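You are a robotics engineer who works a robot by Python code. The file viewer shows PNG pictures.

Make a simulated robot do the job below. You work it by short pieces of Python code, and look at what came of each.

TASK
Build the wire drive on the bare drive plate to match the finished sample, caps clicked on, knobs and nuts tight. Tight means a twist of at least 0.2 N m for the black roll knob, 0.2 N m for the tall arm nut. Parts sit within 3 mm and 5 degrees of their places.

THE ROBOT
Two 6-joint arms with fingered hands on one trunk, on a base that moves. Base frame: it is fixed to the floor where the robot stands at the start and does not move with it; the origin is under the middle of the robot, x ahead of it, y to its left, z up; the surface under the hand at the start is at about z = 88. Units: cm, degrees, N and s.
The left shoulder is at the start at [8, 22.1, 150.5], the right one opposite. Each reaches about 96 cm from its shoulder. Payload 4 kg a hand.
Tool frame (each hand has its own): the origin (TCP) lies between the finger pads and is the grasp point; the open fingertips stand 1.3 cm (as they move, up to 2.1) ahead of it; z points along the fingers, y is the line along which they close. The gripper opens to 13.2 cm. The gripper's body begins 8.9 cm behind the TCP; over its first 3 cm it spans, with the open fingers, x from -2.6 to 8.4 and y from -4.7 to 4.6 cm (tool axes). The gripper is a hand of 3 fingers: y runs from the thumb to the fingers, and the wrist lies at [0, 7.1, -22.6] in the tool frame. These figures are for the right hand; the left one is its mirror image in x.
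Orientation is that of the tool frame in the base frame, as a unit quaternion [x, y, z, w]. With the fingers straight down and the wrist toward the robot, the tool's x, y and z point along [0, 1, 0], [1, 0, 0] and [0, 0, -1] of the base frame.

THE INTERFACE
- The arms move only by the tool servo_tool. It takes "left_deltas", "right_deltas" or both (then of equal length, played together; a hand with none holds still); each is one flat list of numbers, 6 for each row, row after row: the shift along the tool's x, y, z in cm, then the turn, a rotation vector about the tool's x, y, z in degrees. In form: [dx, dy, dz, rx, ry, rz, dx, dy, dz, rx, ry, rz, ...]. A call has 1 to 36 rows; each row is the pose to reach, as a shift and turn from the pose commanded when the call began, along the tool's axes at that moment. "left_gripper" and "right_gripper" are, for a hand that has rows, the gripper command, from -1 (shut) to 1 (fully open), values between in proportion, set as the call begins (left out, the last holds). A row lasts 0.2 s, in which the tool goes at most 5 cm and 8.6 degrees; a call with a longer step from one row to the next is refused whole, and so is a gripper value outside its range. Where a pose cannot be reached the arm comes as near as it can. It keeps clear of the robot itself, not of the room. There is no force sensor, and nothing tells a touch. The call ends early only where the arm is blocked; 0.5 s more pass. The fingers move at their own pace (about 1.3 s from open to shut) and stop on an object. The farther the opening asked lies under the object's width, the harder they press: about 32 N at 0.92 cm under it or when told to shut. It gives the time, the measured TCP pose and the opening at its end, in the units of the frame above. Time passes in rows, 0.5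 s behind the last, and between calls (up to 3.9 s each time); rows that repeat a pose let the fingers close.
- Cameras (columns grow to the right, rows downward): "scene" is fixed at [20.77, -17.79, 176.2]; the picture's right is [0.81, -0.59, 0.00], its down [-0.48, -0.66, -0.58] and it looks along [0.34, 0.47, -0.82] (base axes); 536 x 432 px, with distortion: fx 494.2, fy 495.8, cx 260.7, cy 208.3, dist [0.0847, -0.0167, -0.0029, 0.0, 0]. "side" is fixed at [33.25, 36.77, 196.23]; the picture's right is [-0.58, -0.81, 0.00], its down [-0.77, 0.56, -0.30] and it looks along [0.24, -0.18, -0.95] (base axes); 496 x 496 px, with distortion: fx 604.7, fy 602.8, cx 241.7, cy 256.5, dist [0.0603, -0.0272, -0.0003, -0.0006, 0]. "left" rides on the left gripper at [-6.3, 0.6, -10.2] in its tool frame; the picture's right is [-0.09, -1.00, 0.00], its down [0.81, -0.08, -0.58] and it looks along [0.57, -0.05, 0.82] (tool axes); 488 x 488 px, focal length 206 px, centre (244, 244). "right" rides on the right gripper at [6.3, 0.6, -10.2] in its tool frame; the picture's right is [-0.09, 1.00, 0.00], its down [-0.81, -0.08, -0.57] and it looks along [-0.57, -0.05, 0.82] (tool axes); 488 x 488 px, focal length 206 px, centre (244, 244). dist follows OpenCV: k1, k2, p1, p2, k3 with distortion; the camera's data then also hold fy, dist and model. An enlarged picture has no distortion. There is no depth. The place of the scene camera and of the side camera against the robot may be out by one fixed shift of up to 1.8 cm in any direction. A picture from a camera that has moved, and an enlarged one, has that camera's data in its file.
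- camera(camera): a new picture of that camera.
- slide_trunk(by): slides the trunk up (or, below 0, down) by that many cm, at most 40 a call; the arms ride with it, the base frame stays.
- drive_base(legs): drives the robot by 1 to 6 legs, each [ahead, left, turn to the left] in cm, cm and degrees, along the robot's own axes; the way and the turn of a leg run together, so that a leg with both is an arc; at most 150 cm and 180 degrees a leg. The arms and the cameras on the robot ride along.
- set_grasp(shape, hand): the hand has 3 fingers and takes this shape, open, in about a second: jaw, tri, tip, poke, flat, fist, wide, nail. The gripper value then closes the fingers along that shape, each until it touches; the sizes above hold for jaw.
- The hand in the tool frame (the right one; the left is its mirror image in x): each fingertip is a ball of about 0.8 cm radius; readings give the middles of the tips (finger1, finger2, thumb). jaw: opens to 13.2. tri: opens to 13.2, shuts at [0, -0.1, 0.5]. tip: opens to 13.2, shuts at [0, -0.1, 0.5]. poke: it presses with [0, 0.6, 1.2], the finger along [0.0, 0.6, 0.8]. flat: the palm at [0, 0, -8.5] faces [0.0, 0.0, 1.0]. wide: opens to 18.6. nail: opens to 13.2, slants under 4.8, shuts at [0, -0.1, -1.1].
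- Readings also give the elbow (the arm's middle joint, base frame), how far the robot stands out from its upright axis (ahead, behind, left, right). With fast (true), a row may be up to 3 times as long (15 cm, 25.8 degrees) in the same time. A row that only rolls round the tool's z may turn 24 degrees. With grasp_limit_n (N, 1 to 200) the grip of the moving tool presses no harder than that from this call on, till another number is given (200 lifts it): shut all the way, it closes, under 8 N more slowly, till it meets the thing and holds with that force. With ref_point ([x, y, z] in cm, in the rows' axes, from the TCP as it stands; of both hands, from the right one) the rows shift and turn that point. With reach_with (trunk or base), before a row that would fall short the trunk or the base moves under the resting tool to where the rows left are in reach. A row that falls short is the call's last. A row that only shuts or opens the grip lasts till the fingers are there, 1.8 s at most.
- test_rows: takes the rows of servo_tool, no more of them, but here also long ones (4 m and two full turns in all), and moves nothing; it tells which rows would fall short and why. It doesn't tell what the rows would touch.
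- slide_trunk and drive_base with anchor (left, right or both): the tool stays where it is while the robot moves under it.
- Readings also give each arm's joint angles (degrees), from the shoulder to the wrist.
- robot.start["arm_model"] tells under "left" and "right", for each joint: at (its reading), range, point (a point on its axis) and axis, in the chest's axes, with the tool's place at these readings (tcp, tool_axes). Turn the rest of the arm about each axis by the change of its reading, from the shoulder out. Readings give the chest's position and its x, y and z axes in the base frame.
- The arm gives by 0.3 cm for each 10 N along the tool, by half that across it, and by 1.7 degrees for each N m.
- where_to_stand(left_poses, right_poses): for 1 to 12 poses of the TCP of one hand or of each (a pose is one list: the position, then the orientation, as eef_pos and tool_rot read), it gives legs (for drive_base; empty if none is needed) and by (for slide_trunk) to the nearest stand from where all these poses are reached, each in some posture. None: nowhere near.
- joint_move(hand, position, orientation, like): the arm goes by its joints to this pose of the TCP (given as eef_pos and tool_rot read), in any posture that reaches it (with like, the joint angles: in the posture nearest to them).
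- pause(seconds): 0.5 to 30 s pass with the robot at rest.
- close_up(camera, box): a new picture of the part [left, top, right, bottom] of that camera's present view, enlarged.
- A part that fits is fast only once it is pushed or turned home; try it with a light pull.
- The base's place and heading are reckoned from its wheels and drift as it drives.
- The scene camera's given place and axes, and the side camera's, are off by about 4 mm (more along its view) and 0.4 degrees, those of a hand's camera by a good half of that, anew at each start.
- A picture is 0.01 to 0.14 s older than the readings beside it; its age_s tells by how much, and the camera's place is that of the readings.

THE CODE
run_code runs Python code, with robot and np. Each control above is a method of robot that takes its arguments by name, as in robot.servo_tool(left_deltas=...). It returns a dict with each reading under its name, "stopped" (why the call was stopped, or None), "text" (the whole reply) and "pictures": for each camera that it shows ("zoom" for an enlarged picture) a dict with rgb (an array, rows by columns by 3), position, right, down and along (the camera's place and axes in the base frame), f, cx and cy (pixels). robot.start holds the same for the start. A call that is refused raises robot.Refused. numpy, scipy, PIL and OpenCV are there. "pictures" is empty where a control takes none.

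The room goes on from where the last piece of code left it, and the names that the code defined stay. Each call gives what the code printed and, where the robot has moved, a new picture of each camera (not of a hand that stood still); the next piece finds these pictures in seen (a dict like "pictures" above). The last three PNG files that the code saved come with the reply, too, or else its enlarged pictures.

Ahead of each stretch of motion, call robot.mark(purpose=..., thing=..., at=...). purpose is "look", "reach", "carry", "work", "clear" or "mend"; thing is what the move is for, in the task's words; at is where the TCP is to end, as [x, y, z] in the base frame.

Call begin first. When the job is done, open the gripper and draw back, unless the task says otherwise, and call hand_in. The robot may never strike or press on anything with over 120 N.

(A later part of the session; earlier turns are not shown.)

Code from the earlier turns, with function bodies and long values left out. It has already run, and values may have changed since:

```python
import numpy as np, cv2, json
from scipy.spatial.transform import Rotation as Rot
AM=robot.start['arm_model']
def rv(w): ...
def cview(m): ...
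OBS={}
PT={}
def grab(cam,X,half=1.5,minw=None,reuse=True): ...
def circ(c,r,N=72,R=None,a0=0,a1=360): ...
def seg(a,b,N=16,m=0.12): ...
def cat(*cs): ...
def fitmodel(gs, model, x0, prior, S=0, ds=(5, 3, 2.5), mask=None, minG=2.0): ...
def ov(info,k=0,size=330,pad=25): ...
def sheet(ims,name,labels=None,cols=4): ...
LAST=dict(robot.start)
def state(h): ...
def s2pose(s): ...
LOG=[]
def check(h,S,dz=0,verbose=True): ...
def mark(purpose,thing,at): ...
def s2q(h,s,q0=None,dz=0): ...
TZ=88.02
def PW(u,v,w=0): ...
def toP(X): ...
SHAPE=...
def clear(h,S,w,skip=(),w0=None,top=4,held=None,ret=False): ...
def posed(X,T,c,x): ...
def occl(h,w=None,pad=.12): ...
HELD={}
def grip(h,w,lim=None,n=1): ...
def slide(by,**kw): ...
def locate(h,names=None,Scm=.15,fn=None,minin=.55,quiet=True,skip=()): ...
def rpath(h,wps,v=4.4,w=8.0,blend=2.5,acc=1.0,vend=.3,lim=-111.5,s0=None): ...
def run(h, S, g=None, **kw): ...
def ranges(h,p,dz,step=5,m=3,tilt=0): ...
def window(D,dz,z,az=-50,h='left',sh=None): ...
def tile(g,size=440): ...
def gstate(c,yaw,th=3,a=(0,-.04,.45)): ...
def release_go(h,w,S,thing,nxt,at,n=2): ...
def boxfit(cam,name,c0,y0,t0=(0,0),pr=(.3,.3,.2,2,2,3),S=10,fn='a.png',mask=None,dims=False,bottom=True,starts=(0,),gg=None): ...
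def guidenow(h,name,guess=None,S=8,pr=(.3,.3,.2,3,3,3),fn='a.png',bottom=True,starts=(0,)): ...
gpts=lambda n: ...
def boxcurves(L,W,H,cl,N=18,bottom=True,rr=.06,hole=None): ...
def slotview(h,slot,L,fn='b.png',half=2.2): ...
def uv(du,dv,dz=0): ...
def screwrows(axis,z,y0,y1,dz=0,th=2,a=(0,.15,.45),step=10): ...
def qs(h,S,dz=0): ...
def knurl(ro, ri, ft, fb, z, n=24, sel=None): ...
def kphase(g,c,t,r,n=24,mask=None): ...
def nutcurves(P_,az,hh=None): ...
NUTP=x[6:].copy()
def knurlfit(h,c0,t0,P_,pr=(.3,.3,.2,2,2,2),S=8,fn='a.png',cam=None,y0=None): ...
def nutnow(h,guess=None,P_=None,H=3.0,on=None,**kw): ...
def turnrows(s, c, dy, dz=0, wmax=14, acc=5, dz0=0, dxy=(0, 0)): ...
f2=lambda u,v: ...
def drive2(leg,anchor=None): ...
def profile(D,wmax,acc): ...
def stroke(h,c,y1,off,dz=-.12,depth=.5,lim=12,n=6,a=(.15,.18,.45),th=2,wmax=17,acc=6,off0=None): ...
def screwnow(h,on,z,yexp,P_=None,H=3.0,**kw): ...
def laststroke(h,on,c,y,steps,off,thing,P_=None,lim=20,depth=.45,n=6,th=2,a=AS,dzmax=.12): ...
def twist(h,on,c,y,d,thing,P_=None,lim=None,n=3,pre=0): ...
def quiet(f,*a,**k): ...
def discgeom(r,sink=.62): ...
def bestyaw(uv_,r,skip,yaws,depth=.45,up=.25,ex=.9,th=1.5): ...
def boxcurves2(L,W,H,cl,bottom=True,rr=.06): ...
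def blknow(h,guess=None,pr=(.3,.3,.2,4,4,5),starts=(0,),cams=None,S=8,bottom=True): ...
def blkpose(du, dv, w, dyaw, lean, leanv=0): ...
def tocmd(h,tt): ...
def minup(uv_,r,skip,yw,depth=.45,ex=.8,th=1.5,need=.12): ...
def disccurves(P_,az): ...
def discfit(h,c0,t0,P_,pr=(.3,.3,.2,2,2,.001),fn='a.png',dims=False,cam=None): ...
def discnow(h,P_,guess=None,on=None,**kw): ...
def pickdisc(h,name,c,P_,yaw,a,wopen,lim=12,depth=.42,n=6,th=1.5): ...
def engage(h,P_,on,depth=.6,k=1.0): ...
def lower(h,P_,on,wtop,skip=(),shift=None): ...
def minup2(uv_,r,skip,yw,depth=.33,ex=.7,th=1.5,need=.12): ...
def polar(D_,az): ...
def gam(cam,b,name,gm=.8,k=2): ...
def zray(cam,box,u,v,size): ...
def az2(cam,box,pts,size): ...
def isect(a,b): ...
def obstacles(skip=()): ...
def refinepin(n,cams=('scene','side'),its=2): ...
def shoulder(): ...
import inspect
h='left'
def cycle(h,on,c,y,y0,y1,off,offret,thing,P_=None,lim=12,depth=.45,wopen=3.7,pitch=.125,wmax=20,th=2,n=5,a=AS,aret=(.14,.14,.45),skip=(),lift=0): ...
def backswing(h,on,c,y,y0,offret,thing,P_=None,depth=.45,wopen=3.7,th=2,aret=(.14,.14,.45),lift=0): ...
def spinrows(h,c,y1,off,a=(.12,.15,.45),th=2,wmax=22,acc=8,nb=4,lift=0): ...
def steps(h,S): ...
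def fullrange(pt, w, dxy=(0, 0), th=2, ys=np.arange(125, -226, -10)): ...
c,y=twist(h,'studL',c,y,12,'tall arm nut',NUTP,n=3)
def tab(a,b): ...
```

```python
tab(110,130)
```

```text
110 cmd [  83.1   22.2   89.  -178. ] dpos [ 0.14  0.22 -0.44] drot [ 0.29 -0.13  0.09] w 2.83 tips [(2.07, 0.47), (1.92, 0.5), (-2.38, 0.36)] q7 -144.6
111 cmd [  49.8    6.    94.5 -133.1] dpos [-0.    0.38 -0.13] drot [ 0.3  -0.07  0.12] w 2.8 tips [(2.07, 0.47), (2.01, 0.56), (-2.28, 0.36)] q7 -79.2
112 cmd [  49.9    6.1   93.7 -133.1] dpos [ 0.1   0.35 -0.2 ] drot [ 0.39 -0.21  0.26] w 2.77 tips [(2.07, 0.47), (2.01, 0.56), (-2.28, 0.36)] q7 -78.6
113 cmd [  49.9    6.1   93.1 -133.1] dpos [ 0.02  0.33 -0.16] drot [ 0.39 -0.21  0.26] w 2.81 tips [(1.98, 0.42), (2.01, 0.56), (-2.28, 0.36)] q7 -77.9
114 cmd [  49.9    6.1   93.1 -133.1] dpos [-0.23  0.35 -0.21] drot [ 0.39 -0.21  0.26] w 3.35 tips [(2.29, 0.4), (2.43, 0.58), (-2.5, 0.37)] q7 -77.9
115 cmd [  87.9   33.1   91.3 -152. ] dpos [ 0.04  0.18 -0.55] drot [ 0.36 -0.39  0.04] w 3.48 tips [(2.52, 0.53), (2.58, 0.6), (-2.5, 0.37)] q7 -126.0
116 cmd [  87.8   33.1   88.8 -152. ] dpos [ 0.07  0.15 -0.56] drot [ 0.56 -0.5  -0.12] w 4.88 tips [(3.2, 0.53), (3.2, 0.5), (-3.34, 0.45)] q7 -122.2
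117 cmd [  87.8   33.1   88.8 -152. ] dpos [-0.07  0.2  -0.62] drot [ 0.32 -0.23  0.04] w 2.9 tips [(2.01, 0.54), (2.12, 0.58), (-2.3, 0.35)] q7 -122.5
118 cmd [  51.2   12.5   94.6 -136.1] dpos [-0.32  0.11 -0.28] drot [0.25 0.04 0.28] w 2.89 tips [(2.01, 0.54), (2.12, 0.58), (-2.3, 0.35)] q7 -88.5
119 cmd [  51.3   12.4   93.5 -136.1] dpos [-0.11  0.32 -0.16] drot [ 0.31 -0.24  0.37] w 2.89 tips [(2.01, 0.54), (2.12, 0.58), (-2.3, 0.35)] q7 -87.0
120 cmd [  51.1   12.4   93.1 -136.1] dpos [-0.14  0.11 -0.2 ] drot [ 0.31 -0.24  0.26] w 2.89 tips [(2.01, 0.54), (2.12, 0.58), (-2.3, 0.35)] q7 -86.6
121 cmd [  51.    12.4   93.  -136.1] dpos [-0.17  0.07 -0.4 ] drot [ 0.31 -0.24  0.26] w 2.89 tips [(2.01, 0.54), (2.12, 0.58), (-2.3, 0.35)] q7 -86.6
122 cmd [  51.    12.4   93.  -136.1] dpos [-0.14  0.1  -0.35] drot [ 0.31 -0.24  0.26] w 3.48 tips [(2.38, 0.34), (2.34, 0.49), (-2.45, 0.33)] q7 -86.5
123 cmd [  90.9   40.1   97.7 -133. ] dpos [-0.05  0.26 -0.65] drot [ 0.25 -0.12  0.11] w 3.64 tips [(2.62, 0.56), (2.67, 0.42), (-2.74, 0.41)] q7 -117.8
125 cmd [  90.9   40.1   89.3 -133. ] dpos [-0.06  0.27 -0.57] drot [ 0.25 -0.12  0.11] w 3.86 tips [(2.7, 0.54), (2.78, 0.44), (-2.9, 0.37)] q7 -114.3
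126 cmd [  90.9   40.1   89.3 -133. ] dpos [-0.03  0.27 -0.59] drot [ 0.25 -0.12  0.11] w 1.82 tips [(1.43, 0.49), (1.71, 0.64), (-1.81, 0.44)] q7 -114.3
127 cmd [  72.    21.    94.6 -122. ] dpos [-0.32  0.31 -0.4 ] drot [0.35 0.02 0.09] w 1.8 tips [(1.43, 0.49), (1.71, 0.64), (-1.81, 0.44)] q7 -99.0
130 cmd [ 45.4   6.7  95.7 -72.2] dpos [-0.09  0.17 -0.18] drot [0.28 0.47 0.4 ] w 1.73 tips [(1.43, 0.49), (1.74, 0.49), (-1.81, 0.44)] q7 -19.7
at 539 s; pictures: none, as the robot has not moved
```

```python
ks=[e[1] for e in LOG if e[0]=='left' and np.hypot(e[2][0]-48.5,e[2][1]-.2)<1.0]; print(ks); tab(min(ks),max(ks))
```

```text
[63, 64, 65, 66, 67, 68, 70, 71, 72, 73, 74, 75, 76, 77, 78, 79, 80, 81, 82, 83, 84]
63 cmd [  48.5    0.5   95.6 -106.5] dpos [-0.23  0.02 -0.  ] drot [ 0.34 -0.16  0.01] w 1.73 tips [(1.38, 0.46), (1.63, 0.53), (-1.7, 0.5)] q7 -46.0
64 cmd [  48.6    0.5   94.8 -106.5] dpos [-0.09  0.09 -0.04] drot [ 0.34 -0.16  0.01] w 1.73 tips [(1.38, 0.46), (1.63, 0.53), (-1.7, 0.5)] q7 -45.3
65 cmd [  48.6    0.5   94.1 -106.5] dpos [-0.13  0.06 -0.05] drot [ 0.22 -0.14  0.01] w 1.73 tips [(1.38, 0.46), (1.63, 0.53), (-1.7, 0.5)] q7 -44.8
66 cmd [  48.5    0.5   93.4 -106.5] dpos [-0.18  0.12 -0.32] drot [0.37 0.06 0.25] w 1.79 tips [(1.38, 0.46), (1.58, 0.44), (-1.7, 0.5)] q7 -44.3
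67 cmd [  48.9    0.3   93.5 -229. ] dpos [ 0.25  0.13 -0.31] drot [-0.14 -0.41  0.04] w 1.81 tips [(1.38, 0.46), (1.72, 0.4), (-1.73, 0.36)] q7 -164.1
68 cmd [  48.9    0.3   93.5 -229. ] dpos [ 0.15  0.2  -0.05] drot [-0.24 -0.45  0.04] w 3.82 tips [(2.82, 0.57), (2.7, 0.49), (-2.8, 0.5)] q7 -164.1
70 cmd [ 48.8   0.1  93.9 110. ] dpos [ 0.3   0.09 -0.29] drot [-0.01 -0.47  0.08] w 3.79 tips [(2.82, 0.57), (2.7, 0.49), (-2.75, 0.48)] q7 167.9
71 cmd [  48.9    0.2   93.7 -232. ] dpos [ 0.12 -0.01 -0.1 ] drot [ 0.12 -0.9   0.39] w 1.77 tips [(1.36, 0.4), (1.75, 0.49), (-1.69, 0.4)] q7 -165.9
72 cmd [ 48.9   0.1  93.7 110. ] dpos [ 0.16  0.19 -0.06] drot [-0.25 -0.39 -0.06] w 3.71 tips [(2.58, 0.68), (2.64, 0.56), (-2.72, 0.4)] q7 167.7
73 cmd [  48.9    0.2   93.7 -233. ] dpos [-0.06  0.04 -0.06] drot [-0.13 -0.84  0.41] w 1.54 tips [(1.31, 0.57), (1.74, 0.48), (-1.65, 0.43)] q7 -167.5
74 cmd [ 48.9   0.1  93.6 110. ] dpos [ 0.26 -0.06 -0.25] drot [-0.25 -0.39 -0.14] w 3.62 tips [(2.56, 0.59), (2.68, 0.48), (-2.75, 0.39)] q7 167.8
75 cmd [  48.9    0.2   93.5 -233. ] dpos [ 0.01  0.07 -0.06] drot [ 0.05 -1.02  0.57] w 1.89 tips [(1.38, 0.45), (1.71, 0.53), (-1.73, 0.36)] q7 -167.1
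76 cmd [ 48.9   0.1  93.5 110. ] dpos [0.06 0.1  0.06] drot [-0.14 -0.37 -0.17] w 3.74 tips [(2.63, 0.52), (2.58, 0.49), (-2.67, 0.42)] q7 167.7
77 cmd [  48.9    0.2   93.4 -224. ] dpos [ 0.27  0.11 -0.07] drot [-0.25 -0.57 -0.31] w 1.72 tips [(1.42, 0.48), (1.41, 0.47), (-1.72, 0.32)] q7 -153.7
78 cmd [  48.9    0.2   93.4 -231. ] dpos [ 0.3   0.09 -0.09] drot [-0.09 -0.61 -0.05] w 1.72 tips [(1.42, 0.48), (1.41, 0.47), (-1.72, 0.32)] q7 -163.7
79 cmd [  48.7    0.4   93.4 -140. ] dpos [-0.2   0.06 -0.15] drot [0.4  0.11 0.18] w 3.37 tips [(2.43, 0.49), (2.53, 0.51), (-2.57, 0.56)] q7 -69.3
80 cmd [  48.8    0.4   93.5 -170. ] dpos [0.17 0.29 0.01] drot [ 0.39 -0.31 -0.29] w 1.65 tips [(1.46, 0.45), (1.6, 0.48), (-1.66, 0.43)] q7 -94.6
81 cmd [  48.8    0.4   93.5 -177. ] dpos [ 0.23  0.28 -0.01] drot [ 0.37 -0.21 -0.23] w 1.65 tips [(1.52, 0.56), (1.52, 0.53), (-1.66, 0.43)] q7 -100.6
82 cmd [  48.8    0.4   93.5 -190. ] dpos [ 0.17  0.15 -0.03] drot [ 0.43 -0.1  -0.65] w 1.72 tips [(1.52, 0.56), (1.52, 0.53), (-1.61, 0.25)] q7 -112.5
83 cmd [  48.8    0.3   93.5 -202. ] dpos [0.3  0.09 0.07] drot [ 0.33  0.01 -0.95] w 1.74 tips [(1.52, 0.56), (1.52, 0.53), (-1.61, 0.25)] q7 -124.7
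84 cmd [  48.8    0.3   93.5 -202. ] dpos [ 0.04  0.13 -0.01] drot [ 0.2  -0.23 -0.13] w 3.52 tips [(2.45, 0.49), (2.49, 0.51), (-2.62, 0.35)] q7 -125.9
at 539 s; pictures: none, as the robot has not moved
```

```python
A=AM['left']; print(np.round(A['axis'][6],3),np.round(A['point'][6],2),np.round(A['tcp'],2)); ax=np.array(A['axis'][6]); d=np.array(A['tcp'])-np.array(A['point'][6]); TA=np.array(A['tool_axes'])
print('axis in tool',TA@ax,'offset of TCP from axis in tool',TA@(d-ax*(d@ax)))
for e in LOG:
    if e[0]=='left' and e[1]>=162:
        q,er=s2q(h,e[2],np.array(e[6],float)); print(e[1],e[2][3].round(0),e[4],(np.array(e[6])-q).round(2))
```

```text
[ 0.638 -0.002  0.77 ] [ 44.91  77.94 -22.34] [ 42.44  77.98 -39.55]
axis in tool [ 0.00006067  0.64284164 -0.76603853] offset of TCP from axis in tool [-0.00187857  6.95854796  5.83905865]
162 119.0 3.52 [-0.9   0.02  0.    0.47 -1.17  0.01  0.97]
163 -80.0 1.91 [-0.59  0.07  0.    0.21 -0.04 -0.49  0.8 ]
164 -93.0 1.9 [-0.59  0.22  0.   -0.12 -0.09 -0.56  0.57]
165 -106.0 1.9 [-0.78 -0.03  0.    0.34 -0.39 -0.67  0.87]
166 -116.0 1.91 [-0.63  0.12  0.    0.13 -0.34 -0.59  0.8 ]
167 -129.0 1.91 [-0.57  0.09  0.    0.03 -0.08 -1.02  0.7 ]
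168 -129.0 3.5 [-0.57  0.09  0.    0.23 -0.48 -0.42 -0.11]
169 -170.0 4.01 [-0.72 -1.34  0.    3.49 -0.33 -1.76  0.04]
170 -170.0 4.01 [-0.78 -2.35  0.    5.55  0.26 -2.89 -0.52]
171 -170.0 1.9 [-0.78 -2.17  0.    5.3   0.26 -2.71 -0.42]
172 -78.0 1.83 [-0.77 -0.17  0.    0.91 -0.36 -0.67  0.01]
173 -78.0 1.78 [-0.85 -0.49  0.    1.48 -0.48 -0.89  0.11]
174 -78.0 1.78 [-0.79 -0.45  0.    1.59 -0.49 -1.02  0.02]
175 -78.0 1.9 [-0.7  -0.41  0.    1.68 -0.36 -1.06 -0.27]
176 -204.0 1.89 [-0.85 -0.17  0.    0.89 -0.9  -0.58  0.34]
177 131.0 3.45 [-0.7  -0.18  0.    0.87 -0.78 -0.36  0.71]
178 -207.0 1.68 [-0.83  0.06  0.    0.45 -0.92 -0.6   0.41]
179 131.0 3.44 [-0.8  -0.1   0.    0.82 -1.2  -0.29  0.84]
180 -207.0 1.65 [-0.93 -0.21  0.    0.86 -1.16 -0.44  0.41]
181 131.0 3.42 [-0.9   0.06  0.    0.49 -1.23 -0.33  0.89]
182 -207.0 1.8 [-0.92 -0.01  0.    0.66 -1.55 -0.93  0.69]
183 131.0 3.37 [-0.8  -0.09  0.    0.85 -1.18 -0.32  0.76]
184 -207.0 1.69 [-0.92  0.07  0.    0.47 -1.21 -0.53  0.73]
185 -100.0 3.5 [-0.87 -0.56  0.    1.53 -0.59 -0.89  0.2 ]
186 -158.0 1.89 [-0.7  -0.03  0.    0.3  -0.8  -1.08  0.65]
187 -168.0 1.84 [-0.72 -0.09  0.    0.41 -0.96 -1.13  0.66]
188 -168.0 3.54 [-0.82 -0.08  0.    0.6  -0.95 -0.73  0.35]
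189 -168.0 1.68 [-0.91 -0.02  0.    0.42 -0.94 -0.8   0.47]
190 -179.0 1.67 [-0.96 -0.12  0.    0.65 -1.12 -1.    1.09]
191 -191.0 1.7 [-1.13 -0.05  0.    0.63 -1.19 -0.64  1.21]
at 539 s; pictures: none, as the robot has not moved
```

```python
import os,glob
print(os.getcwd()); fs=sorted(glob.glob('*.png')); print(len(fs)); print([f for f in fs if f[:4].isdigit()][-70:])
from PIL import Image
f=[f for f in fs if 'left' in f][-1]; print(f,Image.open(f).info)
print({k:(v if k!='rgb' else v.shape) for k,v in seen['left'].items()} if 'left' in seen else seen.keys())
```

```text
/workdir/runs/start0
39
[]
left_v.png {}
{'position': array([ 53.08,  24.19, 103.84]), 'right': array([ 0.9949, -0.0976, -0.0272]), 'down': array([-0.0647, -0.8187,  0.5706]), 'along': array([-0.0779, -0.5659, -0.8208]), 'f': 206.3, 'cx': 244.0, 'cy': 244.0, 'age_s': 0.095, 'rgb': (488, 488, 3)}
at 539 s; pictures: none, as the robot has not moved
```

```python
print(fs); print(os.listdir('.')[:60]); print(os.listdir('..'))
k=list(OBS)[-1]; print(k,OBS[k] if not isinstance(OBS[k],dict) else OBS[k].keys()); print([k for k in OBS if k[1]>=185])
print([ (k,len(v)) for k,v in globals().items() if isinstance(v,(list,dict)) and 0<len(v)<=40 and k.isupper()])
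```

```text
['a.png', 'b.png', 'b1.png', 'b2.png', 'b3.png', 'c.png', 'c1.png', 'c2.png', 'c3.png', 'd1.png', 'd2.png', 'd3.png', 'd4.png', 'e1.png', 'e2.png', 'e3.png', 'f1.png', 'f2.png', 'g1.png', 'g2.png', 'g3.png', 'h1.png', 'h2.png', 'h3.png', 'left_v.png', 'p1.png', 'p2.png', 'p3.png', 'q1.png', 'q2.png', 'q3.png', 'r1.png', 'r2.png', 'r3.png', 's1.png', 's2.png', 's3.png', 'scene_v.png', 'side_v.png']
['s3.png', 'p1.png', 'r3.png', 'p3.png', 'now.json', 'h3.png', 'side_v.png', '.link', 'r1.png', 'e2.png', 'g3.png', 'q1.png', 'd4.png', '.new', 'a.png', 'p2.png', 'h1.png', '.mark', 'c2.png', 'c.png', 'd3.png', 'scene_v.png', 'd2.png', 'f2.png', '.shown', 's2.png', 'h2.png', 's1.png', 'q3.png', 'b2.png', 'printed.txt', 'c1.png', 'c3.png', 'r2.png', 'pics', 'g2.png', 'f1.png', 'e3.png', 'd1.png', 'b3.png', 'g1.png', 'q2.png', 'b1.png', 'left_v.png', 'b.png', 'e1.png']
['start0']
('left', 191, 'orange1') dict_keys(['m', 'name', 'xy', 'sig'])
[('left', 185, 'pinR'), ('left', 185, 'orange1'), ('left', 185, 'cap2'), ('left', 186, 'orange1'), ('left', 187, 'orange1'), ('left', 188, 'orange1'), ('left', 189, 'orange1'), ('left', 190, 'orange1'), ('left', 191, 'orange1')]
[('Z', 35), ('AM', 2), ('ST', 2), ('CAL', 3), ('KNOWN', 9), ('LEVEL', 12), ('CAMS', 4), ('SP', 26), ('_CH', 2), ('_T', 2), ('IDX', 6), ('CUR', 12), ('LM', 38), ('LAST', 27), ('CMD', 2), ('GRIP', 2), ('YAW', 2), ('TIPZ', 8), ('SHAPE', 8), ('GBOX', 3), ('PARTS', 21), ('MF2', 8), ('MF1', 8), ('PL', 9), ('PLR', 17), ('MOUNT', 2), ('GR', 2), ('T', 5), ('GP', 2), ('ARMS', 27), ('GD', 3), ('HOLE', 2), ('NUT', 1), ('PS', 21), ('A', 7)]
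at 539 s; pictures: none, as the robot has not moved
```

```python
fs=sorted(glob.glob('pics/*.png')); print(len(fs)); L=[f for f in fs if 'left' in f]; print(len(L)); print(L[-50:]); print(Image.open(L[-1]).info)
```

```text
1975
298
['pics/719_left.png', 'pics/731_left.png', 'pics/735_left.png', 'pics/743_left.png', 'pics/746_left.png', 'pics/758_left.png', 'pics/760_left.png', 'pics/769_left.png', 'pics/771_left.png', 'pics/780_left.png', 'pics/782_left.png', 'pics/791_left.png', 'pics/794_left.png', 'pics/802_left.png', 'pics/808_left.png', 'pics/816_left.png', 'pics/818_left.png', 'pics/821_left.png', 'pics/829_left.png', 'pics/832_left.png', 'pics/840_left.png', 'pics/844_left.png', 'pics/854_left.png', 'pics/862_left.png', 'pics/865_left.png', 'pics/874_left.png', 'pics/882_left.png', 'pics/885_left.png', 'pics/893_left.png', 'pics/901_left.png', 'pics/903_left.png', 'pics/911_left.png', 'pics/914_left.png', 'pics/923_left.png', 'pics/929_left.png', 'pics/931_left.png', 'pics/937_left.png', 'pics/939_left.png', 'pics/946_left.png', 'pics/948_left.png', 'pics/956_left.png', 'pics/959_left.png', 'pics/969_left.png', 'pics/975_left.png', 'pics/977_left.png', 'pics/983_left.png', 'pics/985_left.png', 'pics/990_left.png', 'pics/995_left.png', 'pics/998_left.png']
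{}
at 539 s; pictures: none, as the robot has not moved
```

```python
num=lambda f:int(os.path.basename(f).split('_')[0])
L=sorted([f for f in fs if f.endswith('_left.png')],key=num); print([num(f) for f in L[-75:]])
ims=[np.array(Image.open(f).convert('RGB').resize((244,244))) for f in L[-16:]]
sheet(ims,'b.png',labels=[str(num(f)) for f in L[-16:]],cols=4)
```

```text
[1436, 1438, 1443, 1445, 1449, 1453, 1459, 1463, 1467, 1470, 1478, 1480, 1488, 1495, 1498, 1505, 1508, 1516, 1523, 1526, 1534, 1543, 1551, 1558, 1561, 1569, 1580, 1582, 1590, 1592, 1597, 1599, 1606, 1608, 1615, 1617, 1620, 1622, 1625, 1630, 1633, 1637, 1639, 1643, 1646, 1652, 1655, 1662, 1668, 1670, 1675, 1678, 1684, 1687, 1694, 1701, 1708, 1713, 1716, 1723, 1730, 1737, 1742, 1745, 1754, 1761, 1763, 1771, 1773, 1778, 1781, 1786, 1790, 1792, 1797]
at 539 s; pictures: b.png
```

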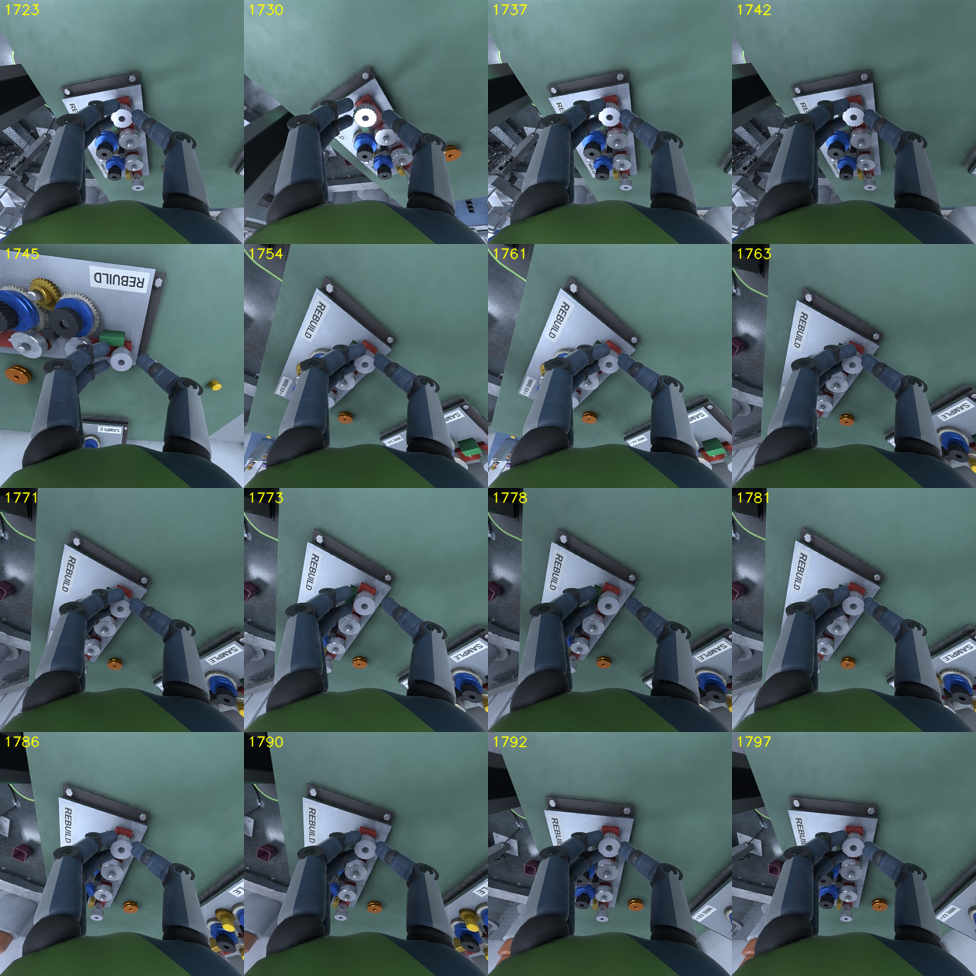

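```python
import cv2
from scipy.optimize import least_squares
MC=np.array([[-.09,-1,0],[.81,-.08,-.58],[.57,-.05,.82]]).T; u_,_,v_=np.linalg.svd(MC); MC=u_@v_; MP=np.array([-6.3,.6,-10.2])
def relmotion(a,b,stop):
    e=[e for e in LOG if e[0]=='left' and e[1]==stop][0]; p,R=e[3]
    A_,B_=[cv2.cvtColor(np.array(Image.open('pics/%d_left.png'%k).convert('RGB')),cv2.COLOR_RGB2GRAY) for k in(a,b)]
    m=np.full(A_.shape,255,np.uint8); m[385:]=0; cv2.fillPoly(m,[np.array([[30,450],[75,225],[160,185],[290,185],[420,260],[440,450],[315,450],[315,310],[250,275],[185,300],[180,450]])],0)
    P0=cv2.goodFeaturesToTrack(A_,400,.01,5,mask=m); P1,st,_=cv2.calcOpticalFlowPyrLK(A_,B_,P0,None,winSize=(13,13),maxLevel=2); P2,st2,_=cv2.calcOpticalFlowPyrLK(B_,A_,P1,None,winSize=(13,13),maxLevel=2)
    ok=(st.ravel()>0)&(np.linalg.norm(P2-P0,axis=2).ravel()<.15); P0=P0[ok,0]; P1=P1[ok,0]
    C=p+R@MP; Rc=R@MC; d=np.c_[(P0-243.5)/206.3,np.ones(len(P0))]@Rc.T; keep=d[:,2]<-.05; d=d[keep]; P0=P0[keep]; P1=P1[keep]
    X=C+d*((89.3-C[2])/d[:,2])[:,None]; off=np.array([toP(x)[1]<-9.5 for x in X]); X[off]=(C+d*((20-C[2])/d[:,2])[:,None])[off]
    def f(x):
        R2=R@rv(np.radians(x[:3])); p2=p+R@x[3:]; q=(X-(p2+R2@MP))@(R2@MC); return (q[:,:2]/q[:,2:]*206.3+243.5-P1).ravel()
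    r=least_squares(f,np.zeros(6),loss='cauchy',f_scale=.15); cov=np.linalg.inv(r.jac.T@r.jac)*.15**2
    print(a,b,'n',len(X),'far',off.sum(),'rot',r.x[:3].round(2),'+-',np.sqrt(np.diag(cov))[:3].round(3),'shift',r.x[3:].round(2),'med res %.2f'%np.median(abs(r.fun))); return r.x
relmotion(1771,1778,187); relmotion(1778,1781,188)
sel=[f for f in L if 1590<=num(f)<=1626 or 1425<=num(f)<=1446]
sheet([np.array(Image.open(f).convert('RGB').resize((200,200))) for f in sel],'b.png',labels=[str(num(f)) for f in sel],cols=5)
```

```text
1771 1778 n 115 far 29 rot [0.34 0.33 0.75] +- [0.008 0.011 0.007] shift [ 0.31 -0.02 -0.15] med res 0.12
1778 1781 n 124 far 35 rot [-0.08 -0.03 -0.04] +- [0.007 0.013 0.007] shift [0.13 0.11 0.22] med res 0.19
at 539 s; pictures: b.png
```

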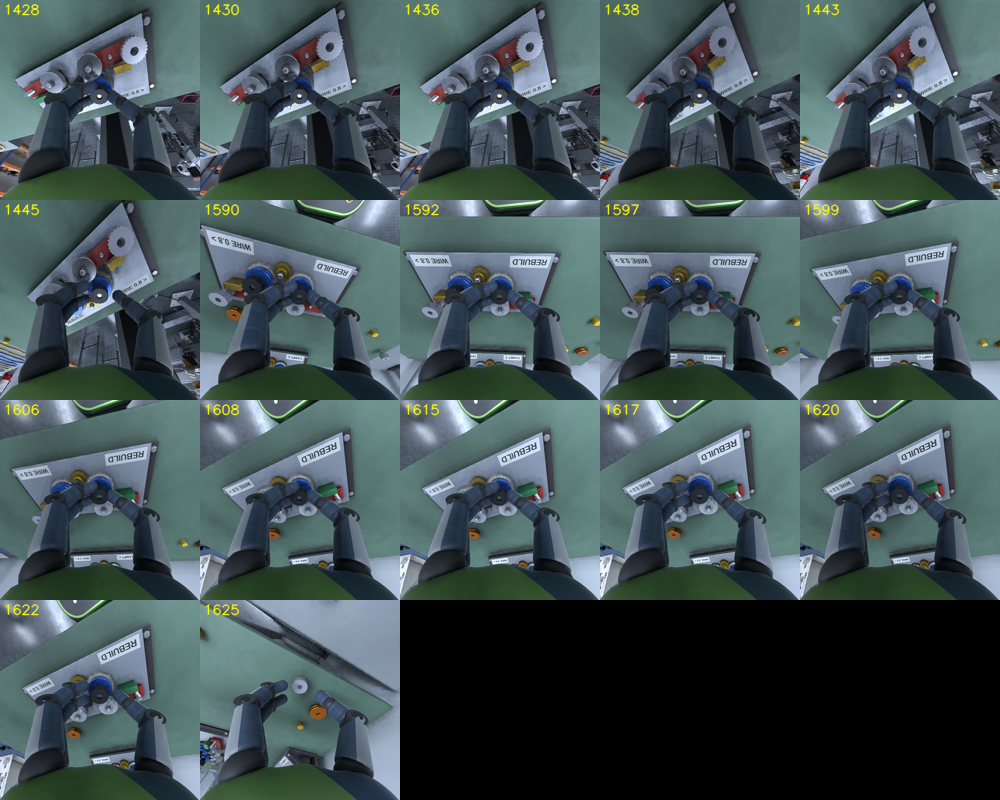

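```python
relmotion(1443,1445,146); relmotion(1615,1620,167)
def cmdrel(a,b):
    ea,eb=[[e for e in LOG if e[0]=='left' and e[1]==k][0] for k in(a,b)]; pa,Ra=s2pose(ea[2]); pb,Rb=s2pose(eb[2]); return Rot.from_matrix(Ra.T@Rb).as_rotvec(degrees=True).round(2),(Ra.T@(pb-pa)).round(2)
print(cmdrel(189,190),cmdrel(190,191))
```

```text
1443 1445 n 144 far 74 rot [ 0.06 -0.    0.83] +- [0.01  0.011 0.009] shift [-0.03 -0.04 -0.09] med res 0.20
1615 1620 n 86 far 10 rot [0.18 0.17 0.88] +- [0.021 0.014 0.014] shift [ 0.28  0.01 -0.12] med res 0.15
(array([-0.  , -0.38, 10.99]), array([ 0.05, -0.02, -0.  ])) (array([-0.  , -0.42, 11.99]), array([ 0.06, -0.01,  0.  ]))
at 539 s; pictures: none, as the robot has not moved
```

```python
print(SHAPE['cap'],SHAPE['knob'],SHAPE['roller'],SHAPE['blue'],SHAPE['pinion'])
import io,contextlib
def clr(*a,**k):
    f=io.StringIO()
    with contextlib.redirect_stdout(f): clear(*a,**k)
    return f.getvalue().strip()
for n,wt,sk in(('apL',3.85,('arm1',)),('apR',3.85,('arm2',)),('shaftP',3.45,('shaftP',))):
    for yv in(-100,-115,-130,-145,-160,-175,-190,-205):
        S=np.array([gstate(np.r_[PT[n][:2],PW(0,0,wt)[2]-.33],yv,3,(.1,.2,.45))])
        print(n,yv,clr(h,S,1.9,skip=sk,top=3))
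```

```text
[(0.85, 0, 1.45)] [(0.7, 0, 0.6), (1.35, 0.6, 2)] [(1.8, 0, 1.4)] [(2, 0, 1.4)] [(1.52, 0, 1), (0.8, 1, 2)]
apL -100 clear [(0.22, 'roller2', (0, 44)), (0.24, 'nut2', (0, 39)), (0.81, 'blue2', (0, 29))]
apL -115 clear [(0.22, 'roller2', (0, 44)), (0.41, 'nut2', (0, 39)), (0.47, 'knob1', (0, 29))]
apL -130 clear [(-0.02, 'knob1', (0, 27)), (0.22, 'roller2', (0, 44)), (0.38, 'blue2', (0, 29))]
apL -145 clear [(-0.53, 'knob1', (0, 26)), (0.22, 'roller2', (0, 44)), (0.36, 'blue2', (0, 29))]
apL -160 clear [(-0.69, 'knob1', (0, 27)), (0.17, 'shaftL', (0, 26)), (0.22, 'roller2', (0, 44))]
apL -175 clear [(-0.61, 'knob1', (0, 26)), (0.22, 'roller2', (0, 44)), (0.32, 'shaftL', (0, 25))]
apL -190 clear [(-0.22, 'knob1', (0, 11)), (0.22, 'roller2', (0, 44)), (0.55, 'blue2', (0, 14))]
apL -205 clear [(-0.61, 'knob1', (0, 11)), (0.22, 'roller2', (0, 44)), (0.32, 'shaftL', (0, 10))]
apR -100 clear [(0.22, 'roller1', (0, 44)), (0.74, 'blue1', (0, 29)), (0.86, 'blk', (0, 44))]
apR -115 clear [(0.22, 'roller1', (0, 44)), (0.36, 'knob2', (0, 29)), (0.46, 'blue1', (0, 29))]
apR -130 clear [(-0.12, 'knob2', (0, 27)), (0.22, 'roller1', (0, 44)), (0.36, 'blue1', (0, 29))]
apR -145 clear [(-0.62, 'knob2', (0, 27)), (0.22, 'roller1', (0, 44)), (0.35, 'shaftR', (0, 27))]
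apR -160 clear [(-0.8, 'knob2', (0, 27)), (0.08, 'shaftR', (0, 26)), (0.22, 'roller1', (0, 44))]
apR -175 clear [(-0.64, 'knob2', (0, 26)), (0.22, 'roller1', (0, 44)), (0.26, 'shaftR', (0, 26))]
apR -190 clear [(-0.32, 'knob2', (0, 11)), (0.22, 'roller1', (0, 44)), (0.49, 'blue1', (0, 14))]
apR -205 clear [(-0.64, 'knob2', (0, 11)), (0.22, 'roller1', (0, 44)), (0.24, 'shaftR', (0, 11))]
shaftP -100 clear [(-1.03, 'knob2', (0, 11)), (-0.28, 'knob1', (0, 40)), (-0.11, 'shaftR', (0, 10))]
shaftP -115 clear [(-1.07, 'knob1', (0, 40)), (-0.65, 'knob2', (0, 11)), (-0.2, 'blue2', (0, 44))]
shaftP -130 clear [(-1.35, 'knob1', (0, 41)), (-0.7, 'shaftL', (0, 40)), (-0.2, 'blue2', (0, 44))]
shaftP -145 clear [(-1.18, 'knob1', (0, 41)), (-0.38, 'shaftL', (0, 40)), (-0.2, 'blue2', (0, 44))]
shaftP -160 clear [(-0.53, 'knob1', (0, 40)), (-0.18, 'blue2', (0, 44)), (0.44, 'shaftL', (0, 40))]
shaftP -175 clear [(0.06, 'blue2', (0, 44)), (0.29, 'knob1', (0, 41)), (0.68, 'blk', (0, 43))]
shaftP -190 clear [(0.48, 'blue2', (0, 44)), (0.6, 'blk', (0, 43)), (0.72, 'blue1', (0, 44))]
shaftP -205 clear [(0.26, 'blue1', (0, 44)), (0.59, 'knob2', (0, 42)), (0.63, 'blk', (0, 43))]
at 539 s; pictures: none, as the robot has not moved
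```

```python
def qat(pt,z,yv,dz,th=3):
    s=gstate(np.r_[pt[:2],z-.3],yv,th,(.1,.2,.45)); q,e=s2q(h,s,None,dz); return '%4.0f %6.1f %5.0f e%.1f'%(q[3],q[5],q[6],e)
for dz in(-7,-8,-9,-10,-11):
    print(dz,'cap1',qat(PT['cap1'],89.1,-186,dz),'| cap2',qat(PT['cap2'],89.1,-115,dz),'| cap3',qat(PT['cap3'],92,-115,dz),'| apL',qat(PT['apL'],93.1,-109,dz),qat(PT['apL'],95.2,-109,dz),'| apR',qat(PT['apR'],93.1,-104,dz),qat(PT['apR'],95.2,-104,dz),'| P',qat(PT['shaftP'],93,-192,dz))
```

```text
-7 cap1   13  -27.6  -160 e0.7 | cap2   65  -85.3   -91 e0.0 | cap3   92  -86.8  -107 e0.0 | apL   58 -105.8   -65 e0.0   62 -109.0   -67 e0.0 | apR   37 -103.1   -51 e0.0   44 -107.5   -54 e0.0 | P   84  -69.7  -135 e0.0
-8 cap1   13  -28.8  -160 e0.2 | cap2   67  -86.8   -92 e0.0 | cap3   93  -88.1  -108 e0.0 | apL   60 -107.4   -66 e0.0   64 -110.5   -68 e0.0 | apR   40 -105.3   -53 e0.0   46 -109.4   -55 e0.0 | P   85  -71.2  -135 e0.0
-9 cap1   22  -34.5  -163 e0.0 | cap2   69  -88.2   -93 e0.0 | cap3   95  -89.4  -109 e0.0 | apL   62 -108.9   -67 e0.0   65 -111.9   -69 e0.0 | apR   43 -107.3   -54 e0.0   49 -111.1   -56 e0.0 | P   87  -72.7  -136 e0.0
-10 cap1   29  -38.7  -164 e0.0 | cap2   71  -89.6   -94 e0.0 | cap3   96  -90.8  -110 e0.0 | apL   64 -110.3   -68 e0.0   67 -113.3   -70 e0.0 | apR   46 -109.2   -55 e0.0   51 -112.8   -57 e0.0 | P   88  -74.2  -137 e0.0
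-11 cap1   34  -41.8  -165 e0.0 | cap2   73  -91.0   -95 e0.0 | cap3   98  -92.1  -111 e0.0 | apL   65 -111.7   -69 e0.0   69 -114.6   -71 e0.0 | apR   48 -110.9   -56 e0.0   53 -114.3   -58 e0.0 | P   90  -75.6  -138 e0.0
at 539 s; pictures: none, as the robot has not moved
```

```python
mark('clear','tall arm nut',state(h)[:3]); grip(h,3.5,200,n=1); HELD.pop(h,None)
s0=state(h); yw=-185; err=np.array([.15,-.25,.45])
tg=gstate(PT['cap1']+[0,0,2.4],yw,3,(.1,.2,.45)); t1=tg.copy(); t1[:3]-=err; t1[2]+=10
up=s0.copy(); up[2]+=3.0
S=rpath(h,[up,t1],v=4.2,blend=1.5,vend=.5); check(h,S); clear(h,S+np.r_[err*.5,0,0,0],3.2,w0=3.5,skip=('nut2',))
clear(h,np.linspace(t1,t1-[0,0,12.7,0,0,0],6)+np.r_[err,0,0,0],3.0)
mark('reach','yellow cap',PT['cap1']); r=run(h,S,3.1); assert r is not None and not r.get('stopped')
```

```text
left t 540.8 pos [52.11 17.87 93.41] yaw -191.25 tilt [0.72 1.63] | err [-0.03 -0.31  0.22] -0.24 [ 0.33 -0.33] w 3.57 tips [[-1.21, 2.56, 0.46], [1.2, 2.54, 0.51], [0.04, -2.72, 0.41]] q [-35.2, 12.5, 0.0, 73.6, -23.5, -54.3, -140.7] chest 158.22
rows 14 ikerr 0.01 margin 7.6 qmin [ -34.   12.    0.   39.  -22.  -58. -164.] qmax [  -9.   42.    0.   78.   -9.  -46. -142.] qend [  -9.   42.    0.   39.   -9.  -46. -164.]
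clear [(0.98, 'green', (0, 14)), (1.56, 'studL', (0, 14)), (2.45, 'arm1', (0, 14)), (2.63, 'blue2', (0, 14))]
clear [(0.15, 'table', (5, 44)), (0.72, 'cap1', (5, 14)), (3.58, 'orange2', (5, 44)), (9.42, 'cap2', (5, 21))]
left t 544.0 pos [ 76.09  31.36 101.98] yaw -185.16 tilt [0.36 2.82] | err [-0.13 -0.36  0.21] -0.16 [ 0.09 -0.17] w 3.0 tips [[-1.21, 2.29, 0.65], [1.18, 2.23, 0.52], [0.01, -2.42, 0.42]] q [-10.0, 40.4, 0.0, 44.2, -9.7, -48.2, -164.1] chest 158.31
at 544 s; pictures: scene, left, side
```

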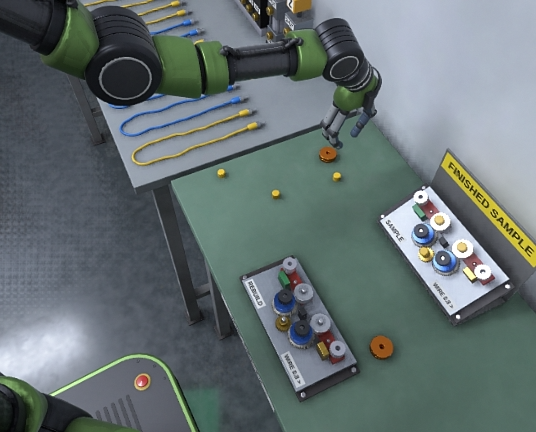

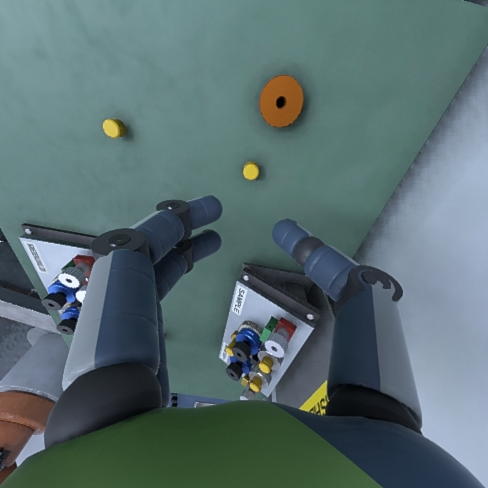

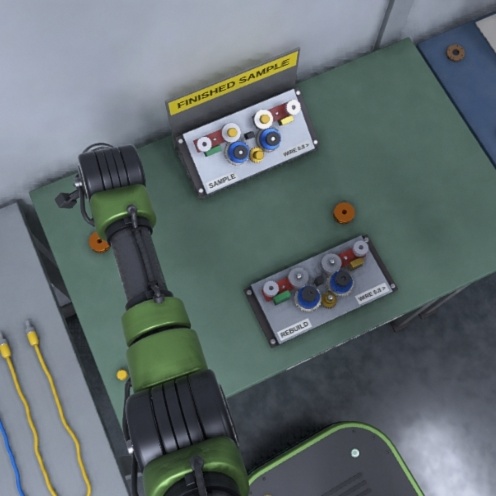

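```python
old={n:PT[n].copy() for n in('apL','apR')}
ims=refinepin('apL')+refinepin('apR'); print({n:(toP(old[n]).round(3),toP(PT[n]).round(3)) for n in old})
sheet(ims,'a.png')
g1=grab('side',PW(0,0,2),13,reuse=False); g2=grab('side',np.array([78,6,92.]),14,reuse=False); g3=grab('scene',PW(0,0,2),13,reuse=False); g4=grab('scene',np.array([78,6,92.]),14,reuse=False)
sheet([tile(g,620) for g in(g1,g2,g3,g4)],'b.png',cols=2)
g5=grab(h,np.array([77.5,8,93.]),7,reuse=False); sheet([tile(g5,900)],'c.png')
```

```text
scene apL [-3.322  3.14   3.369] inl 0.74
side apL [-3.346  3.147  3.369] inl 0.70
 tri [-3.338  3.153  3.33 ]
scene apL [-3.352  3.135  3.369] inl 0.76
side apL [-3.349  3.148  3.369] inl 0.70
 tri [-3.351  3.141  3.372]
scene apR [3.257 3.039 3.362] inl 0.74
side apR [3.233 3.054 3.362] inl 0.80
 tri [3.244 3.057 3.321]
scene apR [3.256 3.039 3.362] inl 0.76
side apR [3.247 3.053 3.362] inl 0.72
 tri [3.251 3.05  3.345]
{'apL': (array([-3.32 ,  3.149,  3.369]), array([-3.351,  3.142,  3.369])), 'apR': (array([3.258, 3.036, 3.362]), array([3.252, 3.046, 3.362]))}
at 544 s; pictures: a.png, b.png, c.png
```

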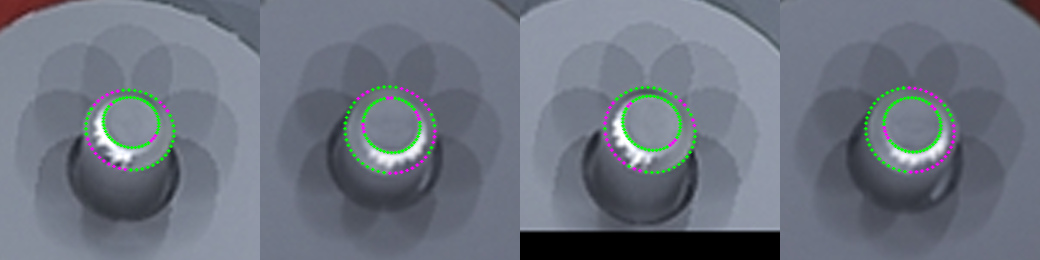

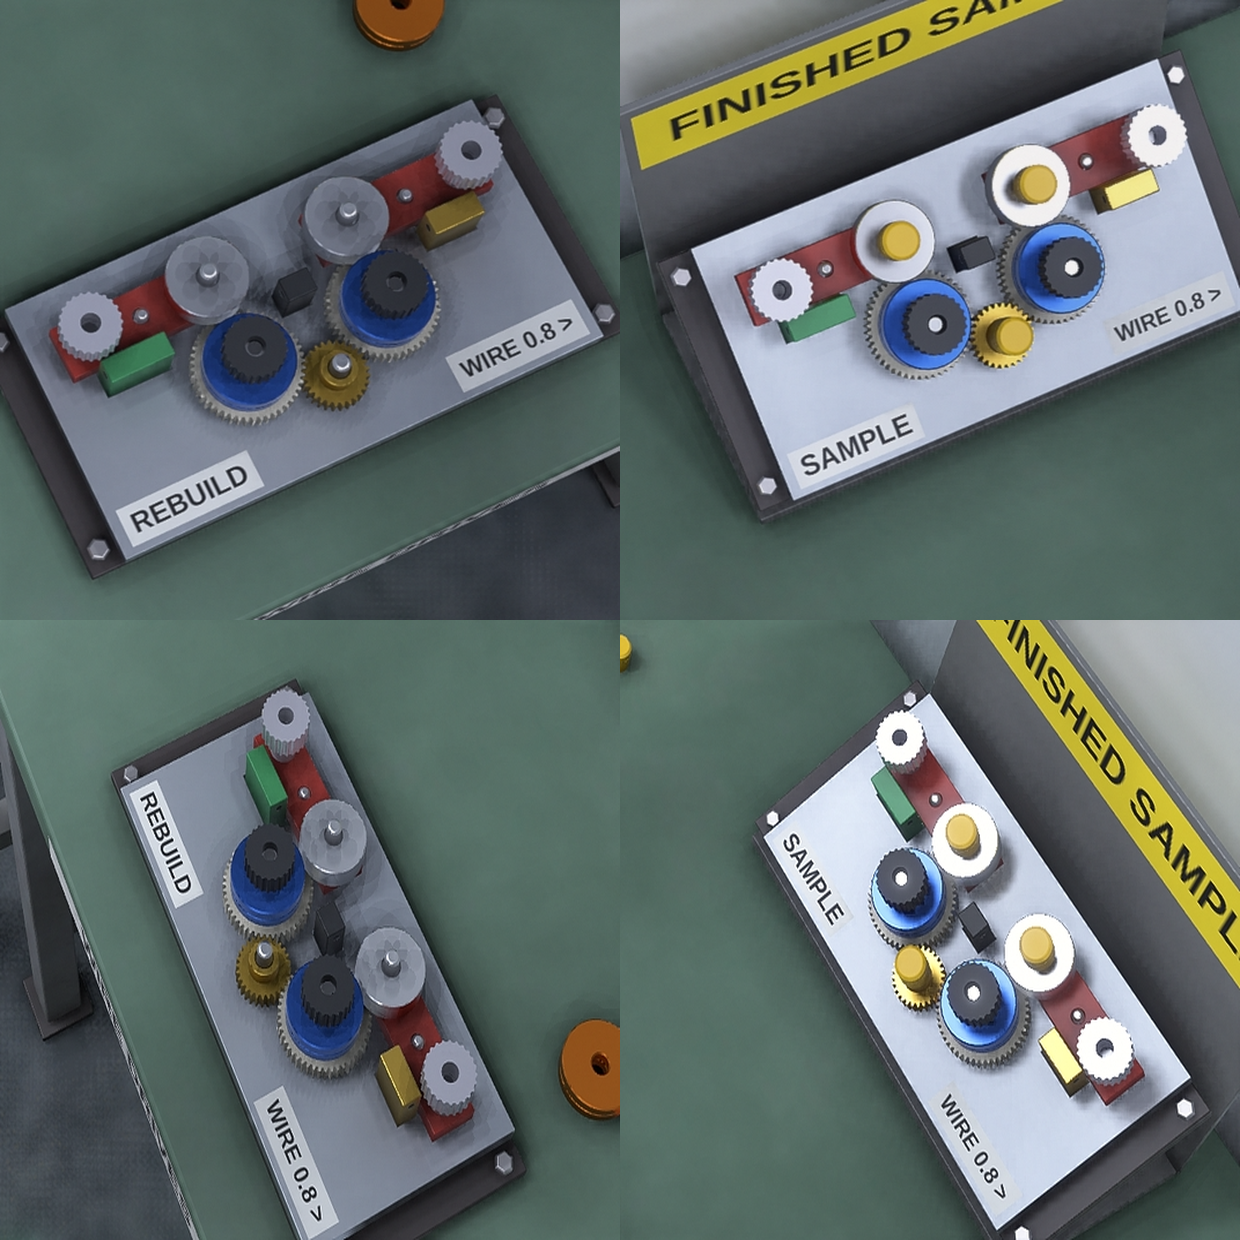

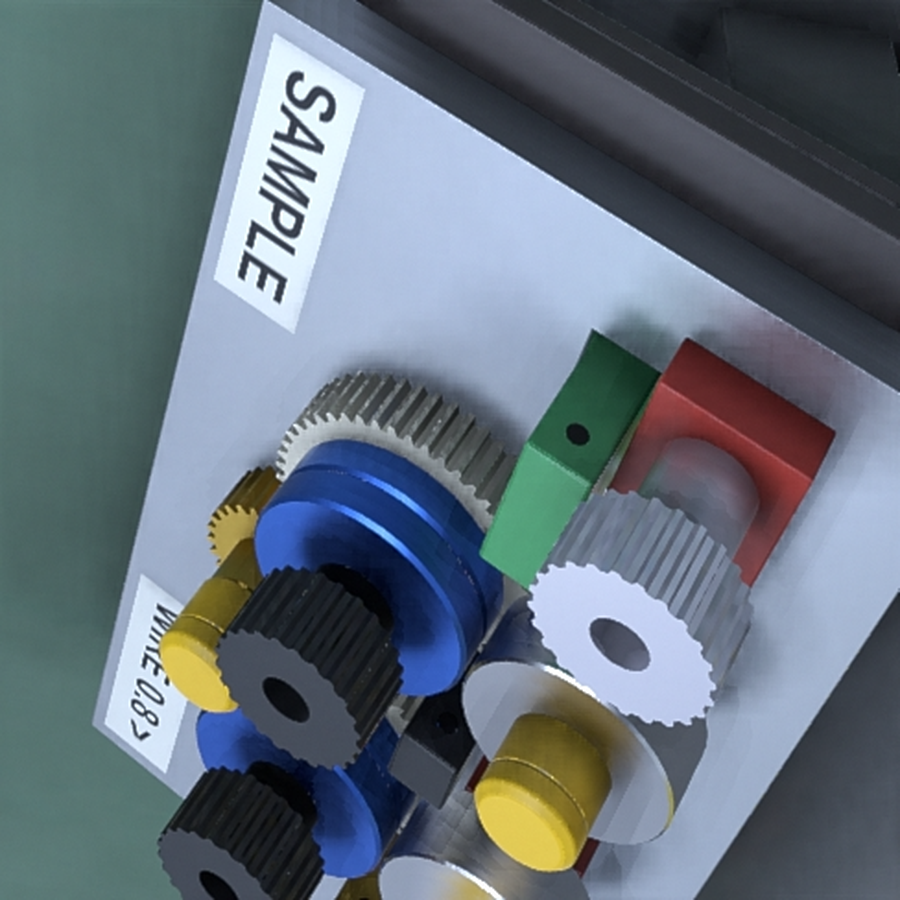

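```python
r=slide(-10); locate(h)
def capcurves(P_,az):
    rt,r,ch,H,zs=P_; a=np.degrees(az)
    X,T_=cat(circ([0,0,0],rt),circ([0,0,-ch],r,36,a0=a+95,a1=a+265),circ([0,0,-zs],r,40,a0=a-75,a1=a+75),circ([0,0,-H],r,50,a0=a-80,a1=a+80),
        *[seg([r*np.cos(az+s*1.5),r*np.sin(az+s*1.5),-.2],[r*np.cos(az+s*1.5),r*np.sin(az+s*1.5),-H+.08],14) for s in(-1,1)])
    return X,T_
CAPP=np.array([.72,.847,.125,1.42,.62])
def capfit(h,c0,t0,pr=(.3,.3,.2,3,3,.001),fn='a.png',dims=False,cam=None,S=25):
    g=grab(cam or h,c0-[0,0,.6],1.7,reuse=False); m=occl(h,pad=.03)
    xh,ih=fitmodel([g],lambda x:cat(circ(c0+[x[0],x[1],0],CAPP[0]),circ(c0+[x[0],x[1],-CAPP[2]],CAPP[1])),[0,0],[1,1],S,mask=m); c1=c0+[xh[0],xh[1],0]
    cl=cview(g)['position']-c1; az=np.arctan2(cl[1],cl[0])
    if dims: x,info=fitmodel([g],lambda x:posed(*capcurves(x[6:],az),c1,x[:6]),np.r_[0,0,0,t0,0,CAPP],list(pr)+[.03,.02,.03,.1,.1],0,(14,8,4,2,2),mask=m); print(x[6:].round(3))
    else: X,T_=capcurves(CAPP,az); x,info=fitmodel([g],lambda x:posed(X,T_,c1,x),np.r_[0,0,0,t0,0],pr,0,(12,6,3,2,2),mask=m)
    if fn: sheet([ov(info,0,700)],fn)
    return c1+x[:3],x[3:5],x[6:],info
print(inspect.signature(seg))
c,t,dd,info=capfit(h,PT['cap1'],np.zeros(2),pr=(.3,.3,.01,.01,.01,.001),dims=True); print(c,t,info['inl'],PT['cap1'],TZ)
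```

```text
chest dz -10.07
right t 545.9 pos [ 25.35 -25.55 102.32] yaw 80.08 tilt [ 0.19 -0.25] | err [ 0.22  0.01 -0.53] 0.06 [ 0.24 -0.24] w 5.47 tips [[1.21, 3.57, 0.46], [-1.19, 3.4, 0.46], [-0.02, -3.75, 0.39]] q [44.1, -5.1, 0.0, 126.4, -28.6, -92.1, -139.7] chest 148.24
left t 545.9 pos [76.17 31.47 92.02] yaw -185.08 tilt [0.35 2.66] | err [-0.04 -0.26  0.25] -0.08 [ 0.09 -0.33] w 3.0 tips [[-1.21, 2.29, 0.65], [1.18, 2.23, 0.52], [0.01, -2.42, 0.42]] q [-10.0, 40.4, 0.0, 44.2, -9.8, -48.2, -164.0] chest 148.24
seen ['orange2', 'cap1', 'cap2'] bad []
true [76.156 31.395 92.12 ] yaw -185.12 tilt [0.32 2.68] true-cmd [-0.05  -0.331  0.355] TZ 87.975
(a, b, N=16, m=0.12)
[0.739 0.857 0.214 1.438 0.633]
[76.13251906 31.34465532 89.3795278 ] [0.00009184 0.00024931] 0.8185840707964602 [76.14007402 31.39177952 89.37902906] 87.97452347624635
at 546 s; pictures: scene, right, left, side, a.png
```

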